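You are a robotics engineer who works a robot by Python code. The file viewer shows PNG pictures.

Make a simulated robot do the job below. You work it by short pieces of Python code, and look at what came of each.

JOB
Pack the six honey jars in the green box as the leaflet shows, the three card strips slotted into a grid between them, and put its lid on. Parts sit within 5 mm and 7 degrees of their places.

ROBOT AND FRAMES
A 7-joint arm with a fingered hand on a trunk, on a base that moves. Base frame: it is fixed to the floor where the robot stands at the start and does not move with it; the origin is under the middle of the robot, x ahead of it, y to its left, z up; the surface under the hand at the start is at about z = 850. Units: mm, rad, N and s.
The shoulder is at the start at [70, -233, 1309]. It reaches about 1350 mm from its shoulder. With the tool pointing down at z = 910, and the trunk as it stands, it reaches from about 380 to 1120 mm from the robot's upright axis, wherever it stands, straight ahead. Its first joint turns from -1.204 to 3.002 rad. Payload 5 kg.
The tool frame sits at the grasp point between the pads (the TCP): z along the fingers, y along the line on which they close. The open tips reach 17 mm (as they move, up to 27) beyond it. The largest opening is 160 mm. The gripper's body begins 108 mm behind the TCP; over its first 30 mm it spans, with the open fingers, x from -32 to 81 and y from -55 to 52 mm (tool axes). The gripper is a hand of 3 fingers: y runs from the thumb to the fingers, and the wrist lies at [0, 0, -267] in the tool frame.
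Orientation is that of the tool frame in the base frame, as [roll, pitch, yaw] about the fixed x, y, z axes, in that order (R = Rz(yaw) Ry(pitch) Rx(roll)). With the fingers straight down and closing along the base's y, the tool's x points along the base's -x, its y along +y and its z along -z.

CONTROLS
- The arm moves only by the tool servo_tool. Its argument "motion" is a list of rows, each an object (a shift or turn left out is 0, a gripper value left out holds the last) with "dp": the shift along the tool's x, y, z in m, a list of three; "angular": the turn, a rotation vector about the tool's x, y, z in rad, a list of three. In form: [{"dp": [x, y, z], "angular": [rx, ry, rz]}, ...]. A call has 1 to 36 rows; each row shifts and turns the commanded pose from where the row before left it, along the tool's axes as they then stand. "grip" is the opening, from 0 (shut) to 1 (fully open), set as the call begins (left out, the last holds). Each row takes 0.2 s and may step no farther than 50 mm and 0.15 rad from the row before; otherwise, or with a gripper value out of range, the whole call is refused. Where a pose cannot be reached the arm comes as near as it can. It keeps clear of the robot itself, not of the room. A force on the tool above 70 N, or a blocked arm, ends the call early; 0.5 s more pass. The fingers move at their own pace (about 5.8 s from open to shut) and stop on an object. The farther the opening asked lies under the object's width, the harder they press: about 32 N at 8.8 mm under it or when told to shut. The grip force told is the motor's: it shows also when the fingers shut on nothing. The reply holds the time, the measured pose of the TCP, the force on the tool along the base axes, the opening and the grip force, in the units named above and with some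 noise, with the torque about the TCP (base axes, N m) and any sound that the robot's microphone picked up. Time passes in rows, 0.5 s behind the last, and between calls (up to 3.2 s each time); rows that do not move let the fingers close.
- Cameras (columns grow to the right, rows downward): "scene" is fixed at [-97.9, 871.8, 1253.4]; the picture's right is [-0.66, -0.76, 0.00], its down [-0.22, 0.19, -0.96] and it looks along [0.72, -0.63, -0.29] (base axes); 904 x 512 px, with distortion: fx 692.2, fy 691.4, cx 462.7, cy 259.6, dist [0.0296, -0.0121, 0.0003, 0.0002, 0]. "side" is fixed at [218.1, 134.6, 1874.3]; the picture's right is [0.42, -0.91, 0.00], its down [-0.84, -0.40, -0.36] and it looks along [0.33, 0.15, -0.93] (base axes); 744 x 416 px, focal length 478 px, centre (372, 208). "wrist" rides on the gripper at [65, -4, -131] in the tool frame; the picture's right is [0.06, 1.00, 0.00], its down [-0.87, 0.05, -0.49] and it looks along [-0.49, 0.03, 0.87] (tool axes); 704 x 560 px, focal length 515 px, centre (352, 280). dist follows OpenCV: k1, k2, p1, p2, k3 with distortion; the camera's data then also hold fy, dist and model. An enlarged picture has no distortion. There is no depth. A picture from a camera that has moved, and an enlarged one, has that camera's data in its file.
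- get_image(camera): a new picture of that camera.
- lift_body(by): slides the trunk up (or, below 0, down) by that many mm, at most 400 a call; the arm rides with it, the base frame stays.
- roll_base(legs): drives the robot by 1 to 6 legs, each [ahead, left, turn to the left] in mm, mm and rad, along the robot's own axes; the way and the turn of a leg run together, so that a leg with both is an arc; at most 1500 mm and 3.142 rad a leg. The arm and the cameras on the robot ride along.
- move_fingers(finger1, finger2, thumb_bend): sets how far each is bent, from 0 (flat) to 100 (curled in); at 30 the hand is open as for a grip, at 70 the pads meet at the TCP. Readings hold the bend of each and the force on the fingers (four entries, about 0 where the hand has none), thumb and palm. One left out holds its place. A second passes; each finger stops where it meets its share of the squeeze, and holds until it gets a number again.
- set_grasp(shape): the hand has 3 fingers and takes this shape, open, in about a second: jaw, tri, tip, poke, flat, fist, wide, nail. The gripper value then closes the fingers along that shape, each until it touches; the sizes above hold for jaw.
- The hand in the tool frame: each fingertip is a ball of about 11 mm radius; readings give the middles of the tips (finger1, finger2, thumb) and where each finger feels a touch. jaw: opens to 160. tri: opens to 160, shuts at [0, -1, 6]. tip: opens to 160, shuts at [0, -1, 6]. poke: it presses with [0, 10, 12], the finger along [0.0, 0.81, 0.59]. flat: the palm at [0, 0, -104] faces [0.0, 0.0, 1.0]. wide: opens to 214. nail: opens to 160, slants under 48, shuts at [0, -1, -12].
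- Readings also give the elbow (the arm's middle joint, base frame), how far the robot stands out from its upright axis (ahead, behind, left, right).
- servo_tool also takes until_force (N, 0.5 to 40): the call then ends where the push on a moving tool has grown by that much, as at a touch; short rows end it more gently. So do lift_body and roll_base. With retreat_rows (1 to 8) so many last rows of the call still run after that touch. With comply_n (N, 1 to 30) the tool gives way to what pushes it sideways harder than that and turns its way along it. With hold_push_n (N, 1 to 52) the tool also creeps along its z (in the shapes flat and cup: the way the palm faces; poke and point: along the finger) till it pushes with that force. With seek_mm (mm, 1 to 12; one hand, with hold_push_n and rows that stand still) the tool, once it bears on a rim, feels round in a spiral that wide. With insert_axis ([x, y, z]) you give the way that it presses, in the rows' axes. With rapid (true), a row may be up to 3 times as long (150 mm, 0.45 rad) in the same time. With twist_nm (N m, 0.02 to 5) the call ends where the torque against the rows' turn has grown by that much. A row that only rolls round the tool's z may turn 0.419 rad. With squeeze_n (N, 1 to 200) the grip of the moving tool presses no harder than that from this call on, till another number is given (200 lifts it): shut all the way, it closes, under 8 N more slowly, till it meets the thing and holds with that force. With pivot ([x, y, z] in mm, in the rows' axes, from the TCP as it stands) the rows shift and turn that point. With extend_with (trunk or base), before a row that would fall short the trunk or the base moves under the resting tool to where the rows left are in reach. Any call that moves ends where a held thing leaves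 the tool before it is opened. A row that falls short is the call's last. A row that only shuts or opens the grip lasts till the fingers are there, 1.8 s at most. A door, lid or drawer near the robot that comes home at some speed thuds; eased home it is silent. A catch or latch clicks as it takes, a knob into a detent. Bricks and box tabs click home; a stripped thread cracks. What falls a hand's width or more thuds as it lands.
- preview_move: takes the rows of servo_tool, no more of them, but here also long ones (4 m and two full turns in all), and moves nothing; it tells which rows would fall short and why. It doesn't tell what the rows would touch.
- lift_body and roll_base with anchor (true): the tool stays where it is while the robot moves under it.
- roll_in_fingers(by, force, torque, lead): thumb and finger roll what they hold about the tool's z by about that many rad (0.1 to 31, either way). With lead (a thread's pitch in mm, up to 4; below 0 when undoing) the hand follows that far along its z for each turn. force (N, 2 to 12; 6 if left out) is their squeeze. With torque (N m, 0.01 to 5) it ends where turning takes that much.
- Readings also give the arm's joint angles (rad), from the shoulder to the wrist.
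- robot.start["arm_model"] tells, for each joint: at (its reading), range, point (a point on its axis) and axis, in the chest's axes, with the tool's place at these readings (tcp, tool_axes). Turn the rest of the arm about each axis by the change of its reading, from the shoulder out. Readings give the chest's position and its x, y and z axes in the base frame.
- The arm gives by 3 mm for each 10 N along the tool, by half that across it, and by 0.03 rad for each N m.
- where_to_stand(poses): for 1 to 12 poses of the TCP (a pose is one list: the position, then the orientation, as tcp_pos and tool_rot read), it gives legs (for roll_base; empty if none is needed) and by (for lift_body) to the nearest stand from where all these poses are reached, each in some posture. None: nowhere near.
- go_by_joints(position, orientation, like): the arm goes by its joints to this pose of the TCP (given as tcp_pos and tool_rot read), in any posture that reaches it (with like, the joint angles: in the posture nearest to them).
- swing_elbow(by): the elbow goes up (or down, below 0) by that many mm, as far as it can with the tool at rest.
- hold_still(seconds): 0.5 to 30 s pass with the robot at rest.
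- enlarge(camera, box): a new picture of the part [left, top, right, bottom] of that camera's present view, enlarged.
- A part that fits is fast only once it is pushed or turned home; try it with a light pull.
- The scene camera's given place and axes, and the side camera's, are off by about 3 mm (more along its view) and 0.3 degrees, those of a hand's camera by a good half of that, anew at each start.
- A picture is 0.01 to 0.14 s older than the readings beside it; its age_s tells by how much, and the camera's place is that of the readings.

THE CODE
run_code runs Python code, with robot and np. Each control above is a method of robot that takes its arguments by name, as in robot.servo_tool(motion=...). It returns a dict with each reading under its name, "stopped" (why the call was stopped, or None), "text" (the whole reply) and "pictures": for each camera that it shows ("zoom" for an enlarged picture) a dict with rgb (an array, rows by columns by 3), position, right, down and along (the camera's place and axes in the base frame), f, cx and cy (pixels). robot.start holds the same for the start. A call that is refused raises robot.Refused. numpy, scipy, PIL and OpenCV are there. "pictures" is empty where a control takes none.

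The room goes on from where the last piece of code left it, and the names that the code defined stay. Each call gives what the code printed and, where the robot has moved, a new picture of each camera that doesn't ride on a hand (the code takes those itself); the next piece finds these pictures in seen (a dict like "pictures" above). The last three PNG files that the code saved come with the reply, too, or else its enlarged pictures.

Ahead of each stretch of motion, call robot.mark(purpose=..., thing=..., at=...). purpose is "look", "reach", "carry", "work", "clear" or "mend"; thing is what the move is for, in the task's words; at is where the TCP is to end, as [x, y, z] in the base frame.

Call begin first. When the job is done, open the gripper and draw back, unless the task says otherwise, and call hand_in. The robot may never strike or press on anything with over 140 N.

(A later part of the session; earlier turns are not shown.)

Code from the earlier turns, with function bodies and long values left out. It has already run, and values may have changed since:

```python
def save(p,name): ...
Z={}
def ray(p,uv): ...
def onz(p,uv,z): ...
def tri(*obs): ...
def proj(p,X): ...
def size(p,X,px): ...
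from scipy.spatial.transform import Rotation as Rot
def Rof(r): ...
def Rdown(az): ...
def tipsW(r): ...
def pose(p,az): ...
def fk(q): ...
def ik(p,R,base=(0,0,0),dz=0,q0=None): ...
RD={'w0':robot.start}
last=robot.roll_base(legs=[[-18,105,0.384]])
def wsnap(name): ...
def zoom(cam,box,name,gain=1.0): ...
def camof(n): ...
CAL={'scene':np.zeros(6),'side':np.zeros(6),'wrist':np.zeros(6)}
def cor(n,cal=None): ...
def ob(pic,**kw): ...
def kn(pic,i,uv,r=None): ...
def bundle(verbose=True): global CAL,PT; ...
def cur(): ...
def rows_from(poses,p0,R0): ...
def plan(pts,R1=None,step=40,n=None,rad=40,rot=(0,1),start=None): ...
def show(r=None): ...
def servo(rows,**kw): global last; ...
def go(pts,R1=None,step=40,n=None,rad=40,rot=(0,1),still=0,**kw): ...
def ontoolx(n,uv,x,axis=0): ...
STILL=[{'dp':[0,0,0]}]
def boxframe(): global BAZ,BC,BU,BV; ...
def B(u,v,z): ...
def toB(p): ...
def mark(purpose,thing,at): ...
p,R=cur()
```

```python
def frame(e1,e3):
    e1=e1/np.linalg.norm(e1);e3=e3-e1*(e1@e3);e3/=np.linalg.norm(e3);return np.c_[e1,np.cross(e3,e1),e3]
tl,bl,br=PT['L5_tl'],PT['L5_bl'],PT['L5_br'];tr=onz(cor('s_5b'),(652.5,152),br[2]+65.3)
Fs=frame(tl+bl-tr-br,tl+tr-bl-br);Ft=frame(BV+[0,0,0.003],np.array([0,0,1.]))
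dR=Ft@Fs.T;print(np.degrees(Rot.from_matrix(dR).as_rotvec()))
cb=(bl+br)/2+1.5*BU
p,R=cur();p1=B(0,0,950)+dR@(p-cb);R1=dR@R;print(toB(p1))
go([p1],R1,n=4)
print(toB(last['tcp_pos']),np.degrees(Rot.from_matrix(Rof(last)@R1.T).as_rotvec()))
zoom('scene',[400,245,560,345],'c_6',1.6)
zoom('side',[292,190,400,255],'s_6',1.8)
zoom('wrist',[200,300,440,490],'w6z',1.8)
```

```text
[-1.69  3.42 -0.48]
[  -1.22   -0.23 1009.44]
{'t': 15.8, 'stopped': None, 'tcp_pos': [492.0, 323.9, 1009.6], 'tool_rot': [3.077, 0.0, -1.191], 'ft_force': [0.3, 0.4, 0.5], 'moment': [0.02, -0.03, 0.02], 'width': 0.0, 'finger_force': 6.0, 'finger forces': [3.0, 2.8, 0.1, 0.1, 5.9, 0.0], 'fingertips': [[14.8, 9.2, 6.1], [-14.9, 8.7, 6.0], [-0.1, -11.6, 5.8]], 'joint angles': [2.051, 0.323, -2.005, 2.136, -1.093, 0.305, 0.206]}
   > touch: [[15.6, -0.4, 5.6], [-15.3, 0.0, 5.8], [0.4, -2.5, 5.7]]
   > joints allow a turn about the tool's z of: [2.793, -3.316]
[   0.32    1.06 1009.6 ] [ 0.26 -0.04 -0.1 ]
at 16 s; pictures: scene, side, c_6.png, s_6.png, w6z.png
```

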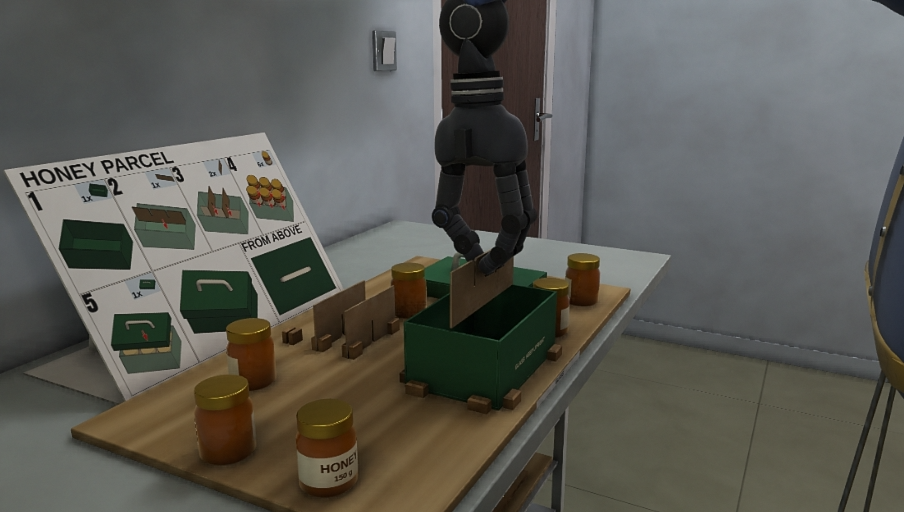

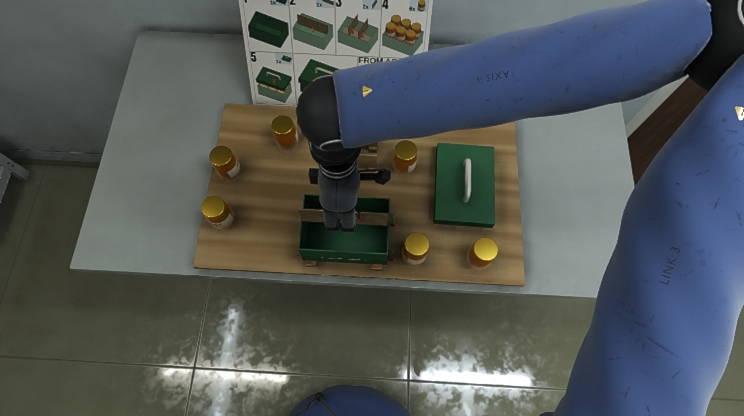

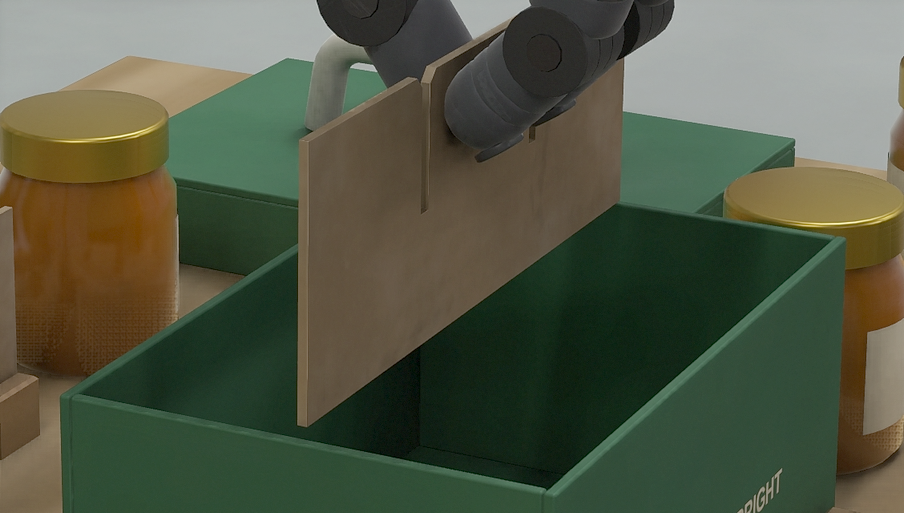

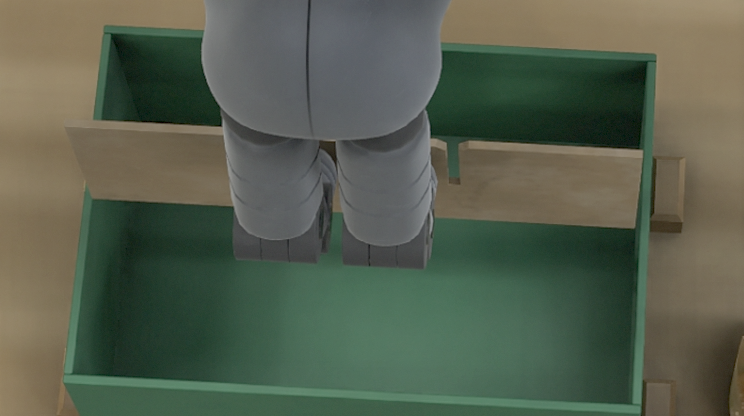

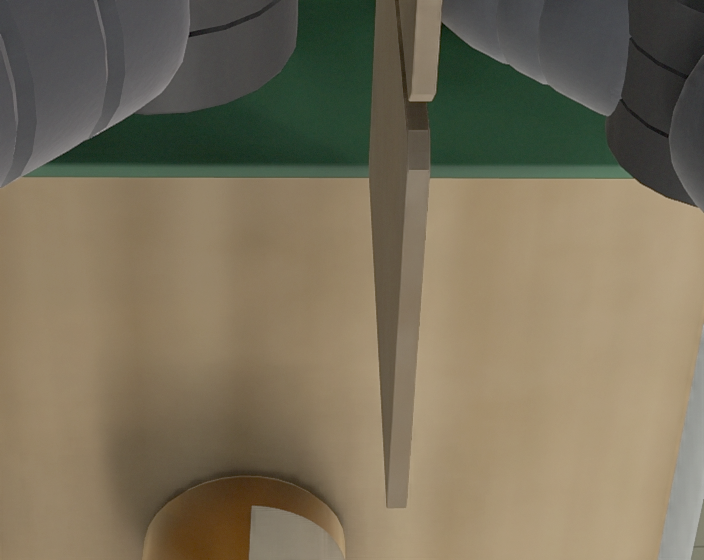

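```python
def T(*a):
    x,e=tri(*[(cor(a[i]),a[i+1]) for i in range(0,len(a),2)]);return toB(x),e
print('tl',T('s_6',(66,127),'c_6',(309,142),'w6z',(406,508)))
print('bl',T('s_6',(92,198.5),'c_6',(308,426.5)))
print('br',T('s_6',(635,228),'c_6',(619.5,201)))
print('tr',T('s_6',(642,157),'c_6',(624,0)), toB(onz(cor('s_6'),(642,157),1015)))
print('rim',toB(onz(cor('w6z'),(330,178),BC[2])),toB(onz(cor('w6z'),(330,165),BC[2])),'strip',toB(onz(cor('w6z'),(369,174),950.5)))
print(last['text'])
```

```text
tl (array([  -0.86,   87.22, 1015.69]), [0.1, 0.2, 0.2])
bl (array([ -0.72,  88.38, 950.46]), [0.0, 0.0])
br (array([ -0.45, -86.83, 948.43]), [0.0, 0.0])
tr (array([   1.82,  -87.78, 1003.2 ]), [1.7, 1.7]) [  -0.84  -87.18 1015.  ]
rim [  8.2   91.   946.89] [  8.25  88.33 946.89] strip [  2.04  87.26 950.5 ]
t: 15.8
tcp_pos: [492.0, 323.9, 1009.6]
tool_rot: [3.077, 0.0, -1.191]
ft_force: [0.3, 0.4, 0.5]
moment: [0.02, -0.03, 0.02]
width: 0.0
finger_force: 6.0
shape: jaw
bend: [70.0, 70.0, 69.0]
finger forces: [3.0, 2.8, 0.1, 0.1, 5.9, 0.0]
fingertips: [[14.8, 9.2, 6.1], [-14.9, 8.7, 6.0], [-0.1, -11.6, 5.8]]
touch: [[15.6, -0.4, 5.6], [-15.3, 0.0, 5.8], [0.4, -2.5, 5.7]]
joint angles: [2.051, 0.323, -2.005, 2.136, -1.093, 0.305, 0.206]
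elbow: [621.1, -43.6, 1548.4]
joints allow a turn about the tool's z of: [2.793, -3.316]
trunk travel left (down, up): [-699.0, 241.0]
robot x, y, heading: [-37.0, 100.8, 0.384]
stands out: [654.0, 280.0, 280.0, 471.0]
chest position: [-30.6, 97.3, 1308.7]
chest axes: [[0.9271, 0.3747, -0.0046], [-0.3747, 0.9271, 0.0025], [0.0052, -0.0006, 1.0]]
at 16 s; pictures: none, as the robot has not moved
```

```python
def rotB(axis,deg): return Rot.from_rotvec(np.radians(deg)*np.array(axis,float)).as_matrix()
p,R=cur()
R1=rotB(BU,-0.5)@R
print(rotB(BU,-0.5)@np.array([0,0,-60.])@BV)
q=p-0.7*BU-0.3*BV
go([q-[0,0,2],q-[0,0,79]],R1,n=16,rot=(0,0.15),until_force=3)
print(toB(last['tcp_pos']),np.degrees(Rot.from_matrix(Rof(last)@R1.T).as_rotvec()))
zoom('scene',[400,245,560,345],'c_7',1.6)
zoom('side',[292,190,400,255],'s_7',1.8)
zoom('wrist',[200,300,440,490],'w7z',1.8)
```

```text
-0.523592129902436
{'t': 19.9, 'stopped': None, 'tcp_pos': [492.3, 321.8, 929.8], 'tool_rot': [3.079, -0.009, -1.191], 'ft_force': [-0.4, -0.2, 0.0], 'moment': [0.01, 0.04, 0.0], 'width': 0.0, 'finger_force': 5.6, 'finger forces': [2.9, 2.9, 0.0, 0.1, 5.8, 0.0], 'fingertips': [[15.4, 9.1, 6.9], [-14.9, 8.7, 6.0], [-0.1, -11.6, 5.8]], 'joint angles': [1.946, 0.293, -2.066, 2.119, -1.063, 0.176, 0.199]}
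   > touch: [[15.2, 0.2, 5.9], [-15.2, 0.4, 6.1], [0.8, -1.6, 5.5]]
   > joints allow a turn about the tool's z of: [2.793, -3.316]
[ -0.18  -1.   929.8 ] [ 0.03 -0.11  0.  ]
at 20 s; pictures: scene, side, c_7.png, s_7.png, w7z.png
```

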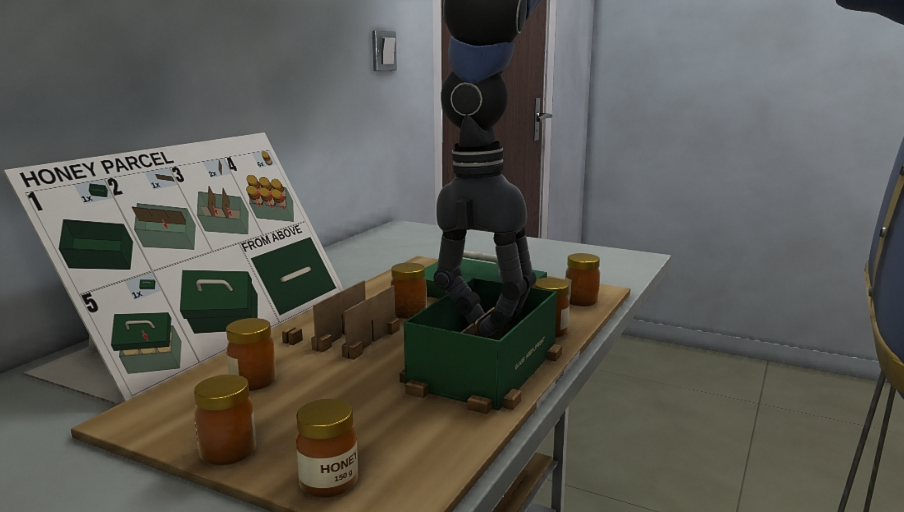

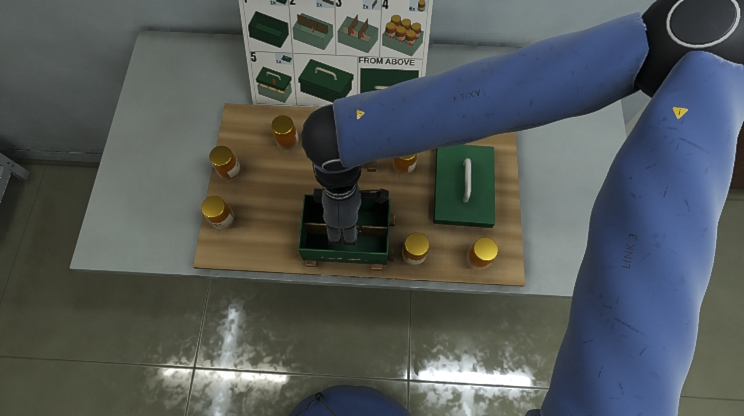

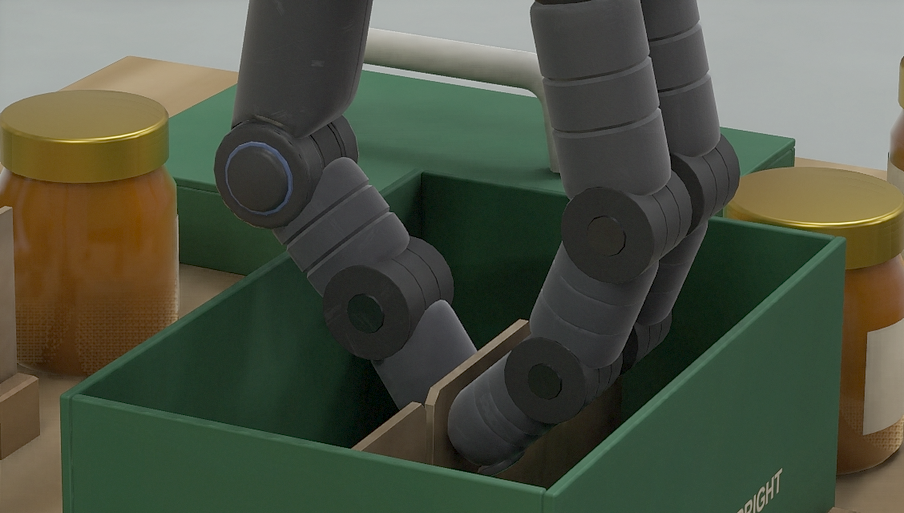

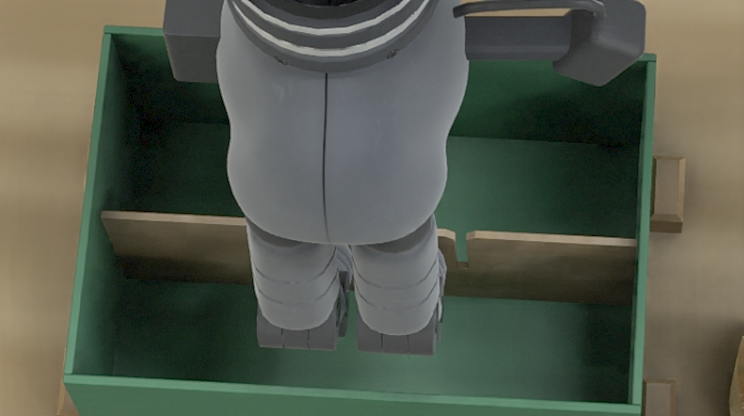

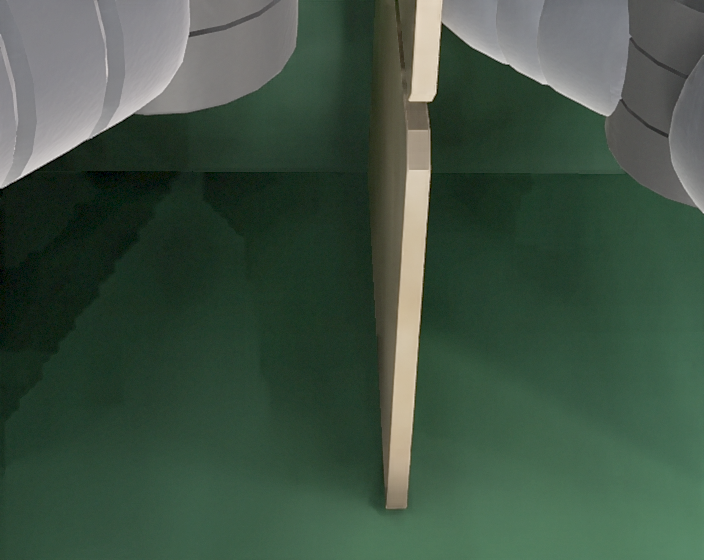

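```python
def line(d,n,**kw):
    p,R=cur();return servo([{'dp':[float(x) for x in R.T@np.array(d,float)/n/1000]}]*n,**kw)
line(0.8*BV+[0,0,-8],10,until_force=1.5)
print(toB(last['tcp_pos']))
zoom('side',[292,190,400,255],'s_8',1.8)
zoom('wrist',[200,300,440,490],'w8z',1.8)
```

```text
{'t': 21.6, 'stopped': "stopped in row 6: the force on the tool changed by as much as was asked; the commanded pose now lies on the row's line, as far along as the tool got", 'tcp_pos': [491.2, 322.0, 926.2], 'tool_rot': [3.079, -0.009, -1.191], 'ft_force': [0.1, -0.4, 0.5], 'moment': [-0.02, -0.02, 0.01], 'width': 0.0, 'finger_force': 6.3, 'finger forces': [3.1, 3.0, 0.1, 0.0, 6.1, 0.0], 'fingertips': [[15.4, 9.1, 6.9], [-14.9, 8.7, 6.0], [-0.1, -11.6, 5.8]], 'joint angles': [1.941, 0.291, -2.068, 2.117, -1.063, 0.171, 0.197]}
   > touch: [[15.6, -0.1, 5.9], [-15.4, 0.4, 5.7], [0.5, -1.9, 5.6]]
   > joints allow a turn about the tool's z of: [2.793, -3.316]
   > stopped in row 6: the force on the tool changed by as much as was asked; the commanded pose now lies on the row's line, as far along as the tool got
[ -1.13  -0.4  926.2 ]
at 22 s; pictures: scene, side, s_8.png, w8z.png
```

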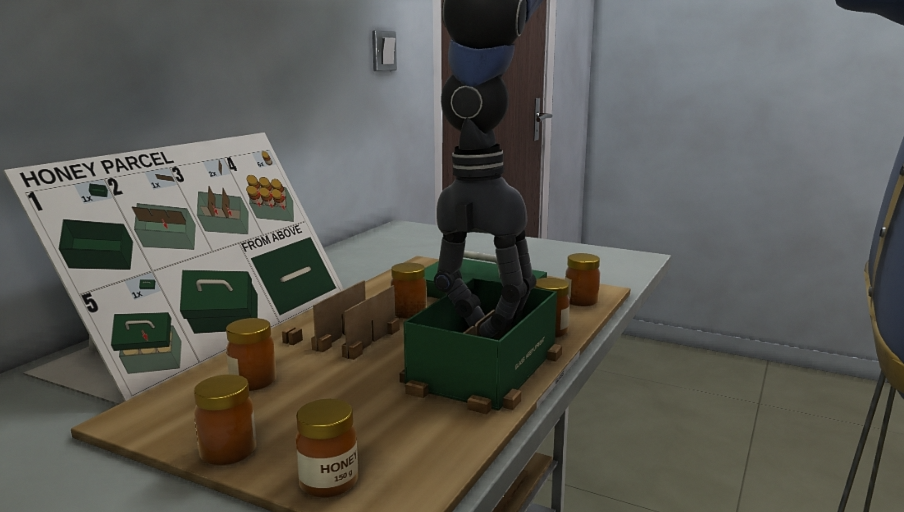

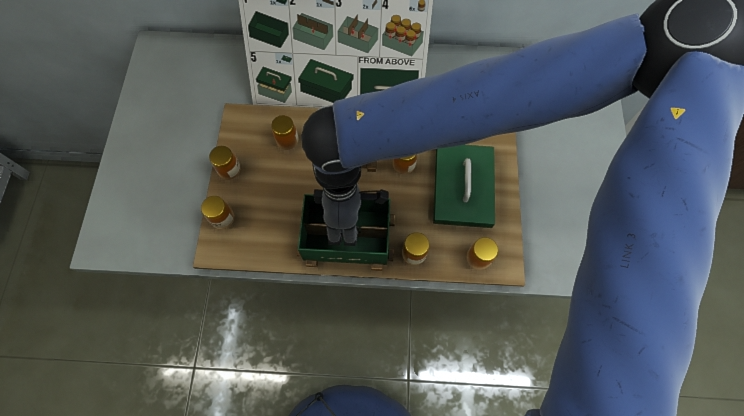

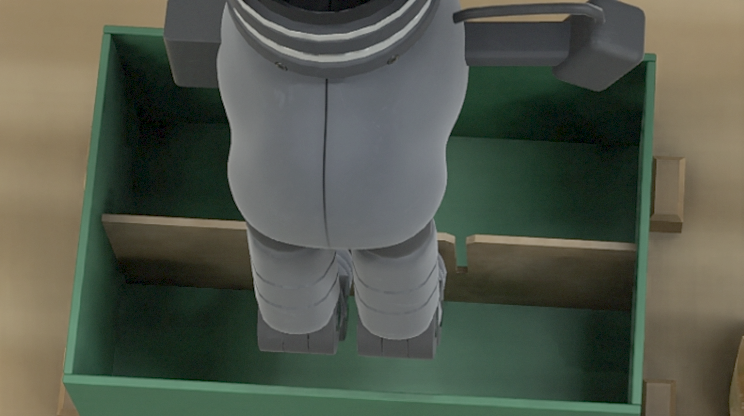

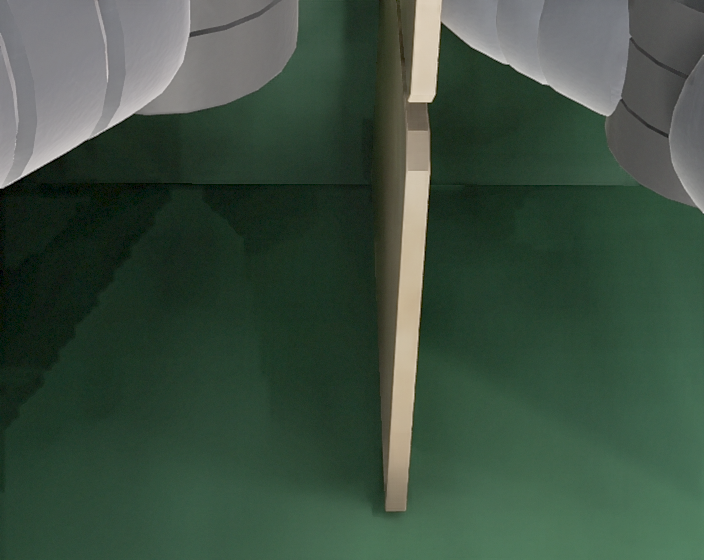

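```python
c=cor('s_8')
for uv,z in [((103,220.5),931.6),((127,283),866),((635,249),931.4),((631,309),865.8)]: print(toB(onz(c,uv,z)))
print('floor far edge',toB(onz(c,(160,122),866)),toB(onz(c,(560,142),866)))
c=cor('w8z')
for uv,z in [((386,511),931.6),((406,511),931.6),((373,184),866)]: print(toB(onz(c,uv,z)))
zoom('wrist',[290,0,410,150],'w8b',1.8)
```

```text
[ -1.58  87.3  931.6 ]
[ -1.79  87.82 866.  ]
[ -1.85 -87.36 931.4 ]
[ -1.62 -87.73 865.8 ]
floor far edge [ 58.62  82.35 866.  ] [ 58.77 -59.87 866.  ]
[ -0.48  91.44 931.6 ]
[ -3.    91.49 931.6 ]
[ -0.25  91.7  866.  ]
at 22 s; pictures: w8b.png
```

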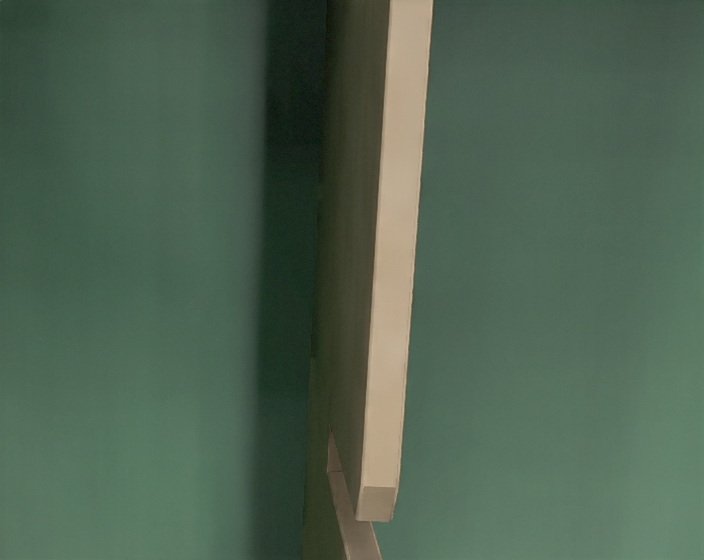

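```python
for n in ['w2z','w5z','w6z','w7z','w8z']:
    p=Z[n];r=RD[n];R=Rof(r);print(n,R.T@(p['position']-r['tcp_pos']),100*R.T@p['along'],p['f'],p['cx'],p['cy'],r['tool_rot'])
for n,z in [('w5z',1023.2),('w6z',1015.7),('w7z',935.2),('w8z',931.6)]:
    X=onz(cor(n),(406,508),z);print(toB(X),Rof(RD[n]).T@(X-RD[n]['tcp_pos']))
```

```text
w2z [  64.23   -5.39 -130.98] [-48.84   2.97  87.21] 1250.1 344.7 377.1 [3.138, 0.001, -1.191]
w5z [  65.56   -5.37 -131.97] [-49.21   2.68  87.01] 1510.6 445.9 -57.3 [3.141, 0.001, -1.181]
w6z [  65.23   -4.8  -129.68] [-49.04   3.26  87.09] 1510.6 445.9 -57.3 [3.077, 0.0, -1.191]
w7z [  64.75   -3.26 -130.98] [-49.06   3.06  87.08] 1510.6 445.9 -57.3 [3.079, -0.009, -1.191]
w8z [  64.     -4.22 -132.65] [-49.19   3.11  87.01] 1510.6 445.9 -57.3 [3.079, -0.009, -1.191]
[  -2.95   85.55 1023.2 ] [-88.17   0.48  -6.71]
[  -1.01   87.13 1015.7 ] [-86.06   1.94  -5.99]
[ -2.91  87.22 935.2 ] [-88.16   3.32  -6.  ]
[ -2.98  90.93 931.6 ] [-91.28   2.46  -6.08]
at 22 s; pictures: none, as the robot has not moved
```

```python
mark('clear','long card strip',B(-1,0,990))
servo(STILL*2,grip=14/160)
zoom('side',[292,190,400,255],'s_9',1.8)
zoom('wrist',[200,130,500,490],'w9z',1.8)
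```

```text
{'t': 23.0, 'stopped': None, 'tcp_pos': [491.1, 322.1, 925.9], 'tool_rot': [3.079, -0.009, -1.191], 'ft_force': [-0.2, 0.2, 0.8], 'moment': [0.0, -0.01, -0.01], 'width': 12.4, 'finger_force': 0.1, 'finger forces': [0.0, 0.0, 0.1, 0.0, 0.0, 0.0], 'fingertips': [[15.2, 17.0, 6.1], [-14.6, 17.4, 6.8], [-0.3, -19.3, 5.2]], 'joint angles': [1.941, 0.291, -2.068, 2.117, -1.063, 0.171, 0.197]}
   > mean force: [-0.09, -0.14, 0.49]
   > joints allow a turn about the tool's z of: [2.793, -3.316]
at 23 s; pictures: scene, side, s_9.png, w9z.png
```

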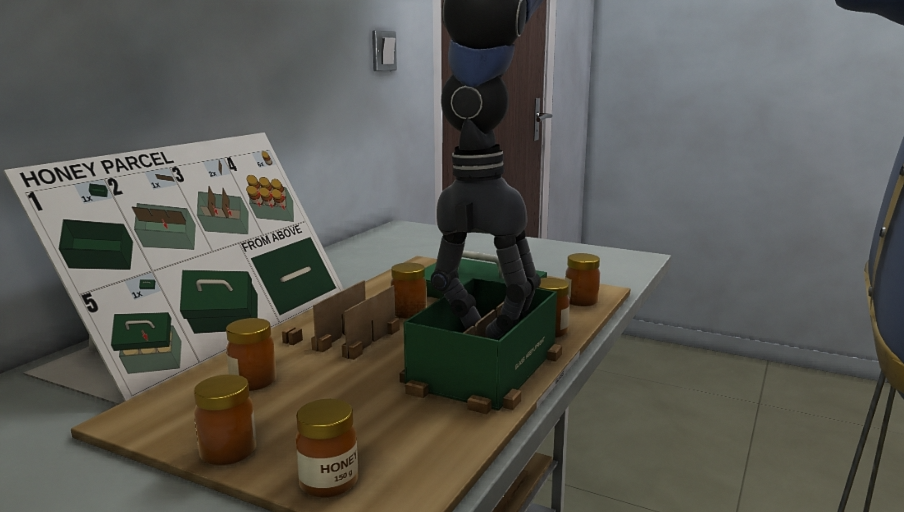

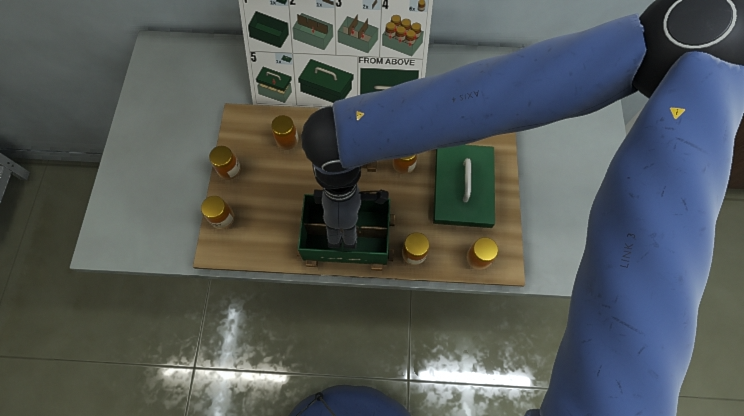

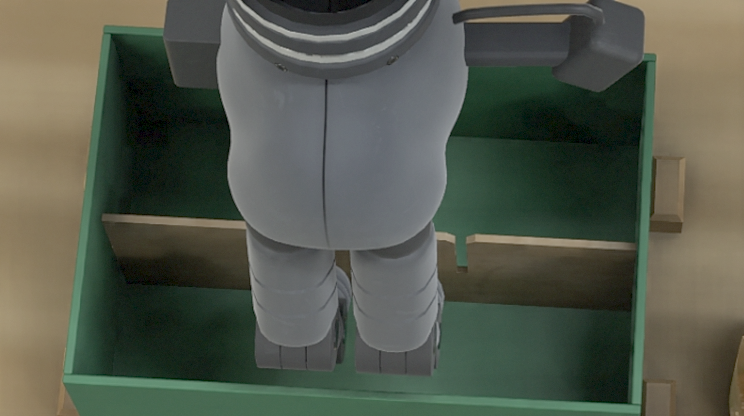

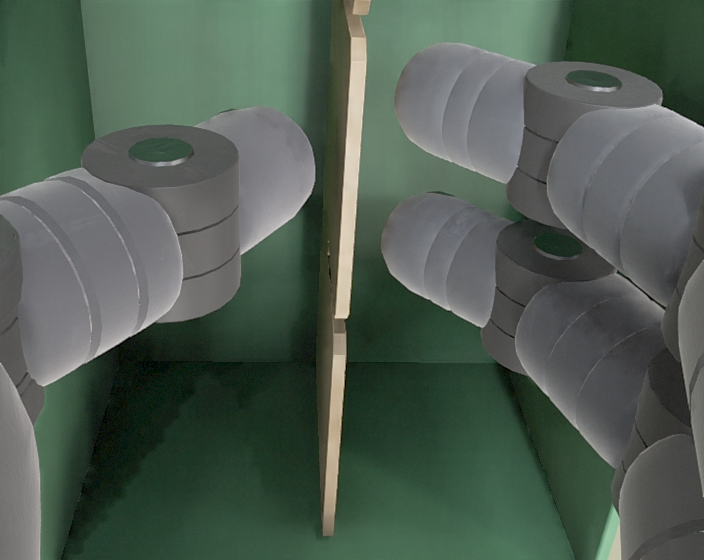

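```python
def Rt(az,tilt=-3.7): return Rdown(az)@Rot.from_euler('x',np.radians(tilt)).as_matrix()
print(np.degrees(Rot.from_matrix(Rof(last).T@Rt(BAZ+180)).as_rotvec()))
Bc=(PT['B_l']+PT['B_r'])/2;print(toB(PT['B_l']),toB(PT['B_r']),toB(PT['A_l']),toB(PT['A_r']))
g=Bc+28.7*BV-0.9*BU;g[2]=924
p,R=cur()
mark('reach','short card strip',g)
go([[p[0],p[1],995],[g[0],g[1],995],g],Rt(BAZ+180.1),step=25,rad=25,rot=(0.25,0.75))
print(toB(last['tcp_pos'])-toB(g))
zoom('wrist',[200,40,500,400],'w10z',1.6)
zoom('side',[295,115,419,185],'s_10',1.5)
zoom('side',[292,190,400,255],'s_10b',1.8)
```

```text
[-0.11 -0.51 -0.17]
[169.7   57.33 929.45] [170.22 -57.32 928.5 ] [219.78  57.3  929.24] [219.99 -57.35 928.49]
{'t': 26.5, 'stopped': None, 'tcp_pos': [637.1, 413.8, 924.5], 'tool_rot': [3.074, -0.004, -1.188], 'ft_force': [0.9, -0.3, 0.7], 'moment': [0.0, 0.0, 0.03], 'width': 12.4, 'finger_force': 0.1, 'finger forces': [0.1, 0.0, 0.0, 0.0, 0.1, 0.0], 'fingertips': [[15.2, 17.0, 6.1], [-14.6, 17.4, 6.8], [-0.3, -19.3, 5.2]], 'joint angles': [1.913, 0.197, -2.122, 1.695, -1.068, 0.337, -0.096]}
   > joints allow a turn about the tool's z of: [3.142, -3.142]
[-0.57  1.65  0.5 ]
at 26 s; pictures: scene, side, w10z.png, s_10.png, s_10b.png
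```

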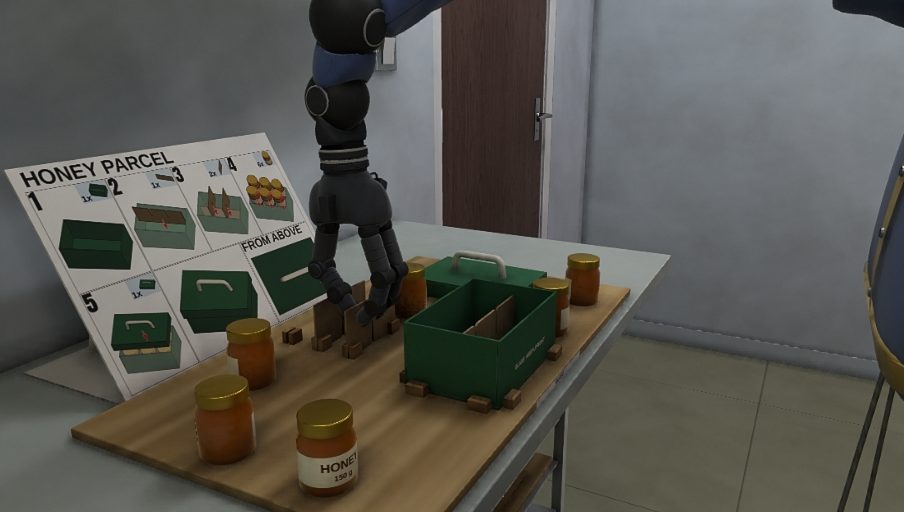

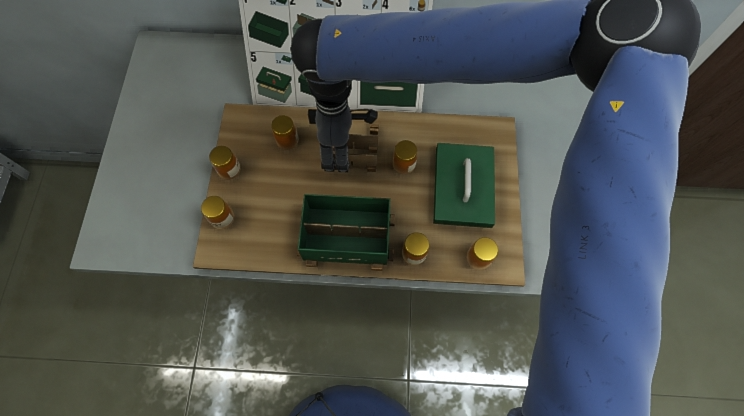

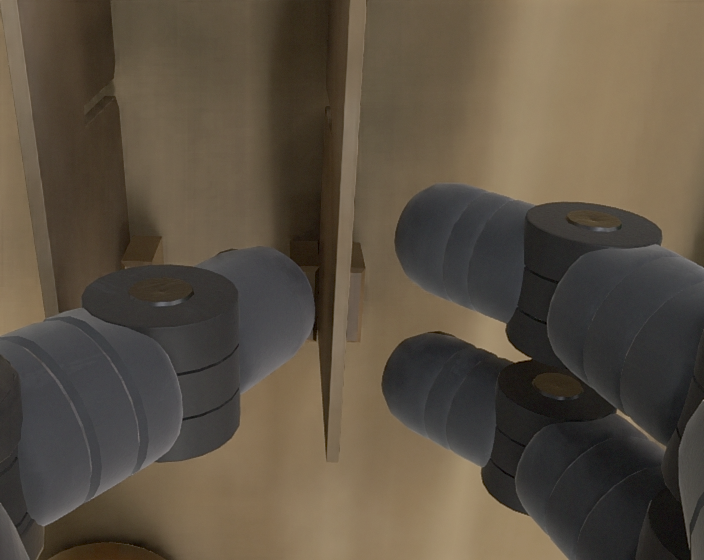

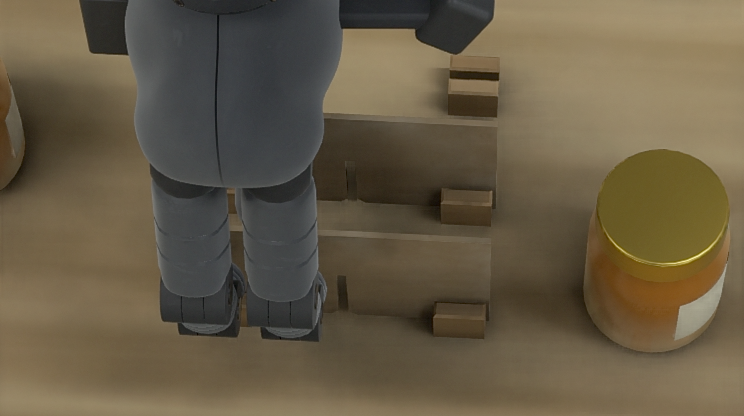

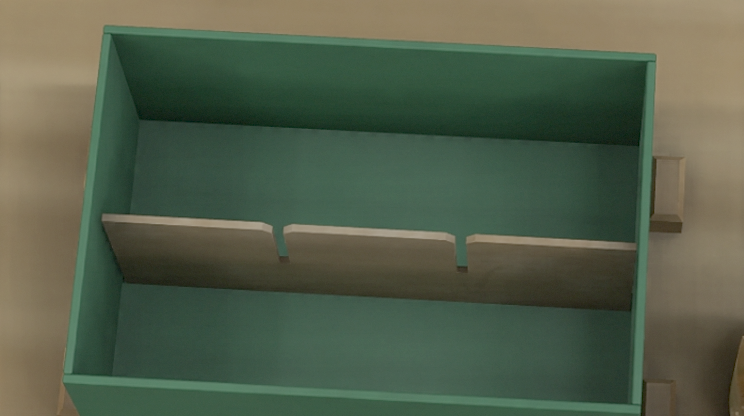

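```python
WN=[n for n in Z if n[0]=='w' and n in RD]
WP=np.mean([Rof(RD[n]).T@(Z[n]['position']-RD[n]['tcp_pos']) for n in WN],axis=0)
WM=Rot.from_matrix([Rof(RD[n]).T@np.c_[Z[n]['right'],Z[n]['down'],Z[n]['along']] for n in WN]).mean().as_matrix()
print(WP,WM*100)
for n in WN: print(n,Rof(RD[n]).T@(Z[n]['position']-RD[n]['tcp_pos']))
def wtool(n):
    p=Z[n];c=CAL['wrist'];M2=WM@Rot.from_rotvec(c[3:]/1000).as_matrix()
    return dict(position=WP+WM@c[:3],right=M2[:,0],down=M2[:,1],along=M2[:,2],f=p['f'],cx=p['cx'],cy=p['cy'])
print('end in tool',onz(wtool('w10z'),(333,461),-5))
print('tips',[onz(wtool('w10z'),uv,6.3) for uv in [(452,241),(434,386),(255,306)]])
c=cor('s_10')
print('knuckles side',[toB(onz(c,uv,936)) for uv in [(178,334),(238,336),(261,338),(320,341)]])
c=cor('s_10b')
print('slots',[toB(onz(c,uv,z)) for uv,z in [((279,262),898.5),((289,262.5),898.5),((457,271.5),898.5),((467,272),898.5),((273,232),928.6),((284,232.5),928.6),((455,242),928.6),((466.5,242.5),928.6)]])
print('top',[toB(onz(c,uv,931.6)) for uv in [(103,217),(635,246)]])
zoom('scene',[440,280,540,340],'c_10',1.6)
```

```text
[  64.78   -4.47 -131.28] [[  6.23 -86.92 -49.04]
 [ 99.81   5.46   2.99]
 [  0.08 -49.14  87.1 ]]
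w0 [  64.97   -3.8  -131.08]
w1 [  63.88   -4.31 -129.84]
w1z [  63.88   -4.31 -129.84]
w2 [  64.23   -5.39 -130.98]
w2z [  64.23   -5.39 -130.98]
w3z [  66.     -4.94 -131.22]
w4z [  65.74   -4.88 -130.88]
w5 [  65.56   -5.37 -131.97]
w5z [  65.56   -5.37 -131.97]
w6z [  65.23   -4.8  -129.68]
w7z [  64.75   -3.26 -130.98]
w8z [  64.     -4.22 -132.65]
w8b [  64.     -4.22 -132.65]
w9z [  64.1    -4.18 -132.65]
w10z [  65.55   -2.65 -131.82]
end in tool [-27.96  -1.11  -5.  ]
tips [array([15.05, 18.62,  6.3 ]), array([-16.15,  18.69,   6.3 ]), array([ -0.38, -17.74,   6.3 ])]
knuckles side [array([121.79,  55.21, 936.  ]), array([122.18,  33.14, 936.  ]), array([121.83,  24.64, 936.  ]), array([121.79,   2.93, 936.  ])]
slots [array([ -1.88,  32.06, 898.5 ]), array([ -1.87,  28.68, 898.5 ]), array([ -1.97, -28.18, 898.5 ]), array([ -1.96, -31.55, 898.5 ]), array([ -1.5,  31.6, 928.6]), array([ -1.47,  27.98, 928.6 ]), array([ -1.7 , -28.33, 928.6 ]), array([ -1.67, -32.11, 928.6 ])]
top [array([ -0.37,  87.43, 931.6 ]), array([ -0.88, -87.31, 931.6 ])]
at 26 s; pictures: c_10.png
```

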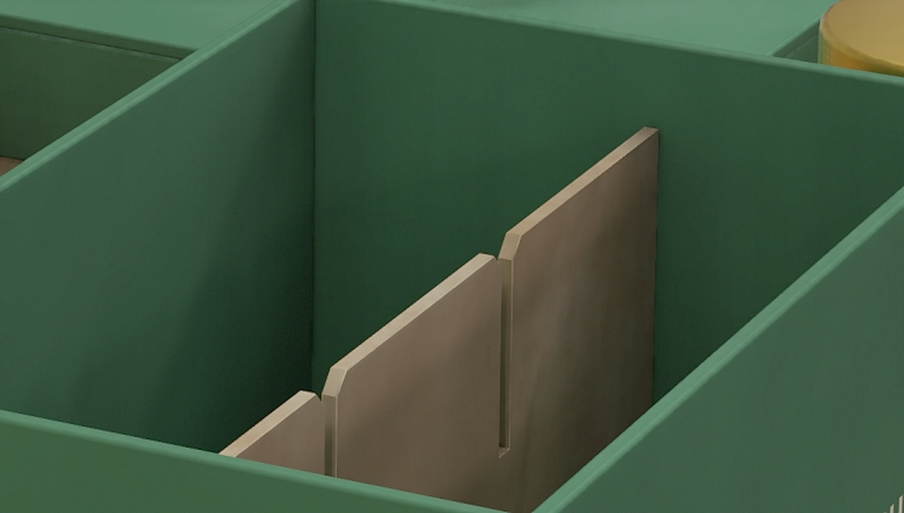

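```python
print(T('s_10b',(635,246),'c_10',(652,127.5)),T('s_10b',(467,272),'c_10',(510,448)))
servo(STILL*2,grip=0,squeeze_n=6)
assert last['finger forces'][4]>3
p,R=cur();t=B(28.5,-29.1,1014)
mark('carry','short card strip',B(28.5,-29.1,927))
go([[p[0],p[1],1040],[t[0],t[1],1040],t],Rt(BAZ+90),step=25,rad=35,rot=(0.3,0.95))
print(toB(last['tcp_pos']))
zoom('scene',[450,225,590,335],'c_11',1.6)
zoom('side',[310,180,410,262],'s_11',1.8)
zoom('wrist',[150,0,550,380],'w11z',1.6)
```

```text
(array([ -1.56, -87.32, 933.23]), [0.1, 0.1]) (array([ -2.63, -31.67, 899.99]), [0.2, 0.2])
{'t': 27.6, 'stopped': None, 'tcp_pos': [637.3, 413.8, 924.4], 'tool_rot': [3.074, -0.002, -1.188], 'ft_force': [-0.2, 0.2, 0.3], 'moment': [-0.01, 0.04, 0.02], 'width': 0.0, 'finger_force': 6.2, 'finger forces': [2.5, 2.6, 0.0, 0.0, 5.2, 0.1], 'fingertips': [[14.4, 9.7, 6.3], [-14.7, 8.6, 6.0], [0.2, -11.7, 5.1]], 'joint angles': [1.913, 0.199, -2.122, 1.695, -1.068, 0.337, -0.096]}
   > mean force: [-0.17, 0.1, 0.39]
   > touch: [[15.8, 0.2, 4.2], [-14.9, 0.2, 6.0], [0.3, -2.1, 6.2]]
   > joints allow a turn about the tool's z of: [3.142, -3.142]
{'t': 32.3, 'stopped': None, 'tcp_pos': [530.4, 305.8, 1013.9], 'tool_rot': [3.074, -0.007, -2.754], 'ft_force': [0.6, 0.5, 0.1], 'moment': [-0.01, -0.01, 0.0], 'width': 0.0, 'finger_force': 6.4, 'finger forces': [3.0, 3.0, 0.1, 0.1, 5.9, 0.0], 'fingertips': [[14.4, 9.7, 6.3], [-14.7, 8.6, 6.0], [0.2, -11.7, 5.1]], 'joint angles': [1.939, 0.466, -1.873, 2.149, -1.216, 0.199, 1.67]}
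   > touch: [[15.3, 0.1, 6.4], [-14.8, -0.2, 6.5], [-0.6, -1.9, 4.6]]
   > joints allow a turn about the tool's z of: [1.222, -4.712]
[  29.2   -30.05 1013.9 ]
at 32 s; pictures: scene, side, c_11.png, s_11.png, w11z.png
```

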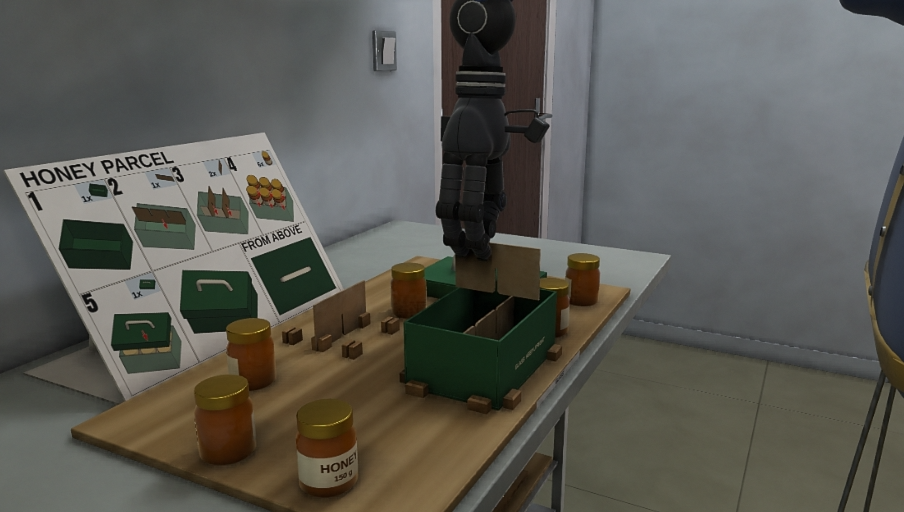

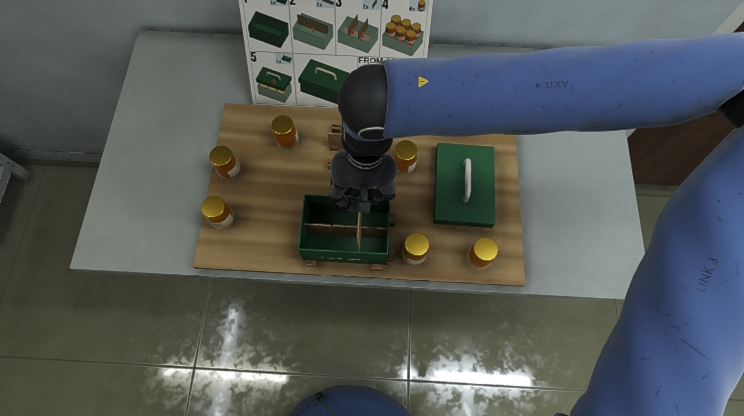

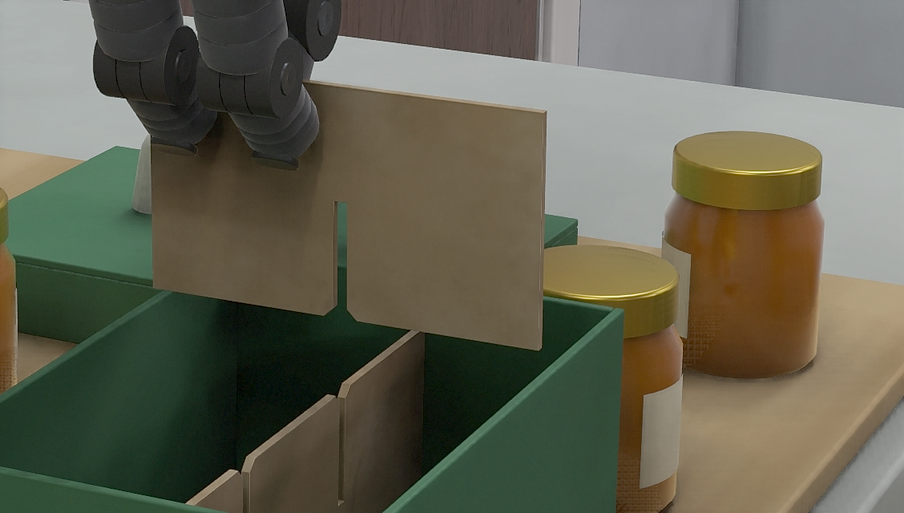

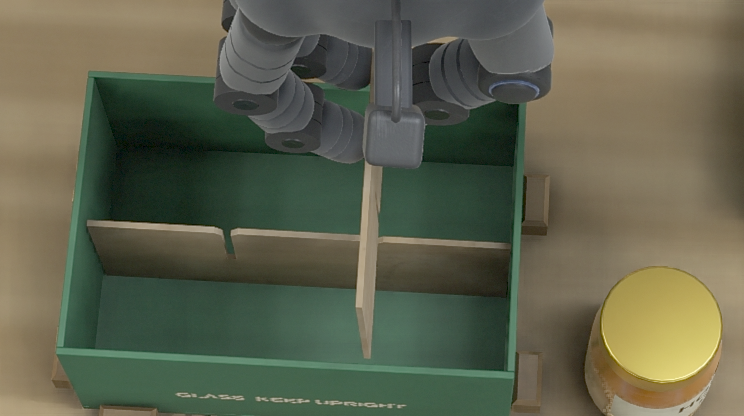

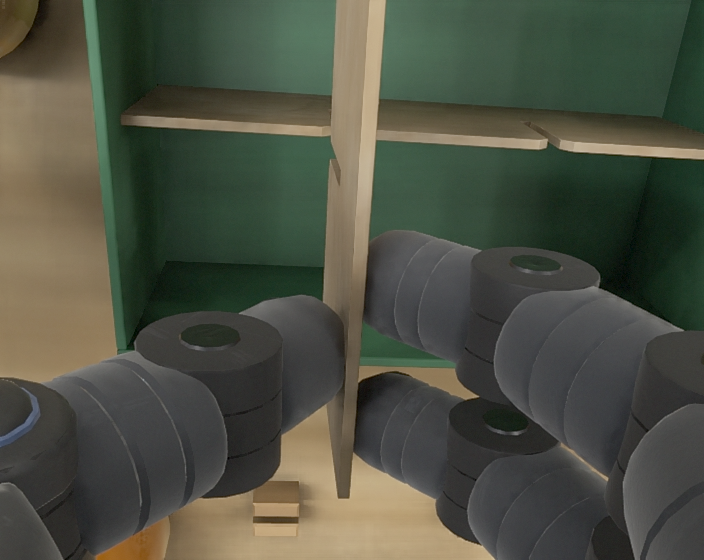

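```python
zoom('side',[325,205,395,260],'s_11b',1.8)
print('near top',T('s_11',(355.5,306),'c_11',(544,113)))
print('near bot',T('s_11',(364,357),'c_11',(540,350)))
def onB(n,uv,axis,val):
    o,d=ray(cor(n),uv);o=toB(o);d=np.array([d@BU,d@BV,d[2]]);return o+d*(val-o[axis])/d[axis]
print('top far',onB('s_11',(364.5,165),2,1019))
for uv in [(153,288),(544,113),(540,350),(334,201),(346,202),(334,305),(346,308),(304,81)]: print(onB('c_11',uv,1,-29.6))
print('long slot in wrist',[onB('w11z',uv,2,932.5) for uv in [(121,120),(320,130),(540,144),(560,146)]])
print('strip in wrist',onB('w11z',(343,498),2,1019),onB('w11z',(377,0),2,1019),onB('w11z',(330,159),2,953.5),onB('w11z',(331,135),2,953.5),onB('w11z',(337,0),2,953.5))
```

```text
near top (array([ -57.64,  -30.39, 1019.62]), [0.2, 0.2])
near bot (array([-58.34, -31.69, 954.05]), [0.3, 0.3])
top far [  -1.34  -29.98 1019.  ]
[ 55.75 -29.6  953.6 ]
[ -58.13  -29.6  1019.82]
[-59.39 -29.6  954.83]
[  0.81 -29.6  987.26]
[ -2.72 -29.6  987.49]
[  0.31 -29.6  957.65]
[ -3.26 -29.6  957.37]
[  10.15  -29.6  1019.58]
long slot in wrist [array([ -0.26, -85.04, 932.5 ]), array([ -0.59, -32.56, 932.5 ]), array([ -0.21,  28.5 , 932.5 ]), array([  0.02,  34.26, 932.5 ])]
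strip in wrist [  58.38  -27.65 1019.  ] [ -33.67  -27.83 1019.  ] [  2.69 -30.53 953.5 ] [ -3.   -30.56 953.5 ] [-32.06 -30.65 953.5 ]
at 32 s; pictures: s_11b.png
```

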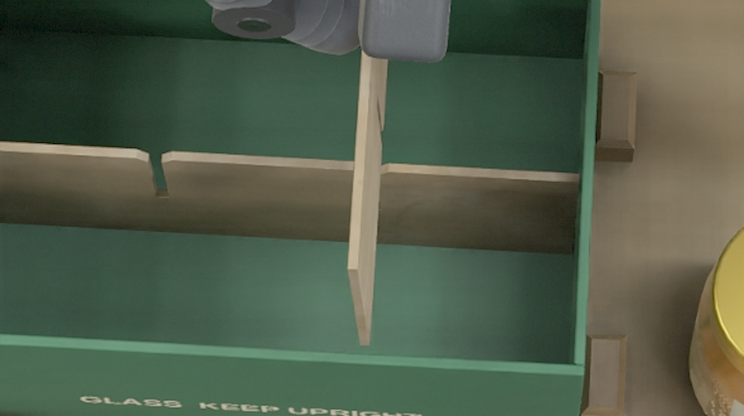

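```python
print(onB('s_11b',(352.7,269),2,1019.6),onB('s_11b',(365.7,345),2,954.2),onB('s_11b',(365.5,60),2,1019.4))
print('right face bottom at slot',onB('s_11b',(383.5,130),2,953.7),onB('s_11b',(386.5,62),2,953.5))
print('long',onB('s_11b',(389,169),2,932.5),onB('s_11b',(578,177),2,932.5),onB('s_11b',(162,197),2,899.5))
print('walls',onB('s_11b',(365,351),2,946.8),onB('s_11b',(365,360.5),2,946.8))
```

```text
[ -57.84  -31.68 1019.6 ] [-58.51 -33.15 954.2 ] [  -2.24  -31.24 1019.4 ]
right face bottom at slot [  2.27 -34.02 953.7 ] [ 22.06 -33.58 953.5 ]
long [ -1.61 -35.3  932.5 ] [ -1.09 -87.58 932.5 ] [ -2.36  30.29 899.5 ]
walls [-58.06 -32.73 946.8 ] [-60.68 -32.9  946.8 ]
at 32 s; pictures: none, as the robot has not moved
```

```python
p,R=cur()
R1=rotB([0,0,1],-0.3)@rotB(BV,-0.45)@rotB(BU,1.3)@R
q=p+0.4*BU+1.0*BV
go([q-[0,0,3],[q[0],q[1],965]],R1,n=14,rot=(0,0.1),rad=2,until_force=2)
print(toB(last['tcp_pos']),np.degrees(Rot.from_matrix(Rof(last)@R1.T).as_rotvec()))
zoom('scene',[450,260,570,335],'c_12',1.6)
zoom('side',[325,205,395,260],'s_12',1.8)
zoom('wrist',[200,0,500,300],'w12z',1.6)
```

```text
{'t': 35.4, 'stopped': None, 'tcp_pos': [530.7, 306.2, 966.1], 'tool_rot': [3.054, 0.005, -2.762], 'ft_force': [-0.2, 0.1, 0.0], 'moment': [-0.02, 0.0, 0.02], 'width': 0.0, 'finger_force': 6.0, 'finger forces': [2.7, 2.9, 0.0, 0.0, 5.6, 0.0], 'fingertips': [[15.5, 8.6, 7.6], [-14.7, 8.6, 6.0], [0.2, -11.7, 5.1]], 'joint angles': [1.874, 0.468, -1.908, 2.149, -1.178, 0.105, 1.667]}
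   > touch: [[16.0, -0.5, 6.5], [-14.7, 0.2, 5.8], [-0.3, -3.0, 6.0]]
   > joints allow a turn about the tool's z of: [1.396, -4.712]
[ 29.63 -29.79 966.1 ] [-0.06 -0.27 -0.17]
at 35 s; pictures: scene, side, c_12.png, s_12.png, w12z.png
```

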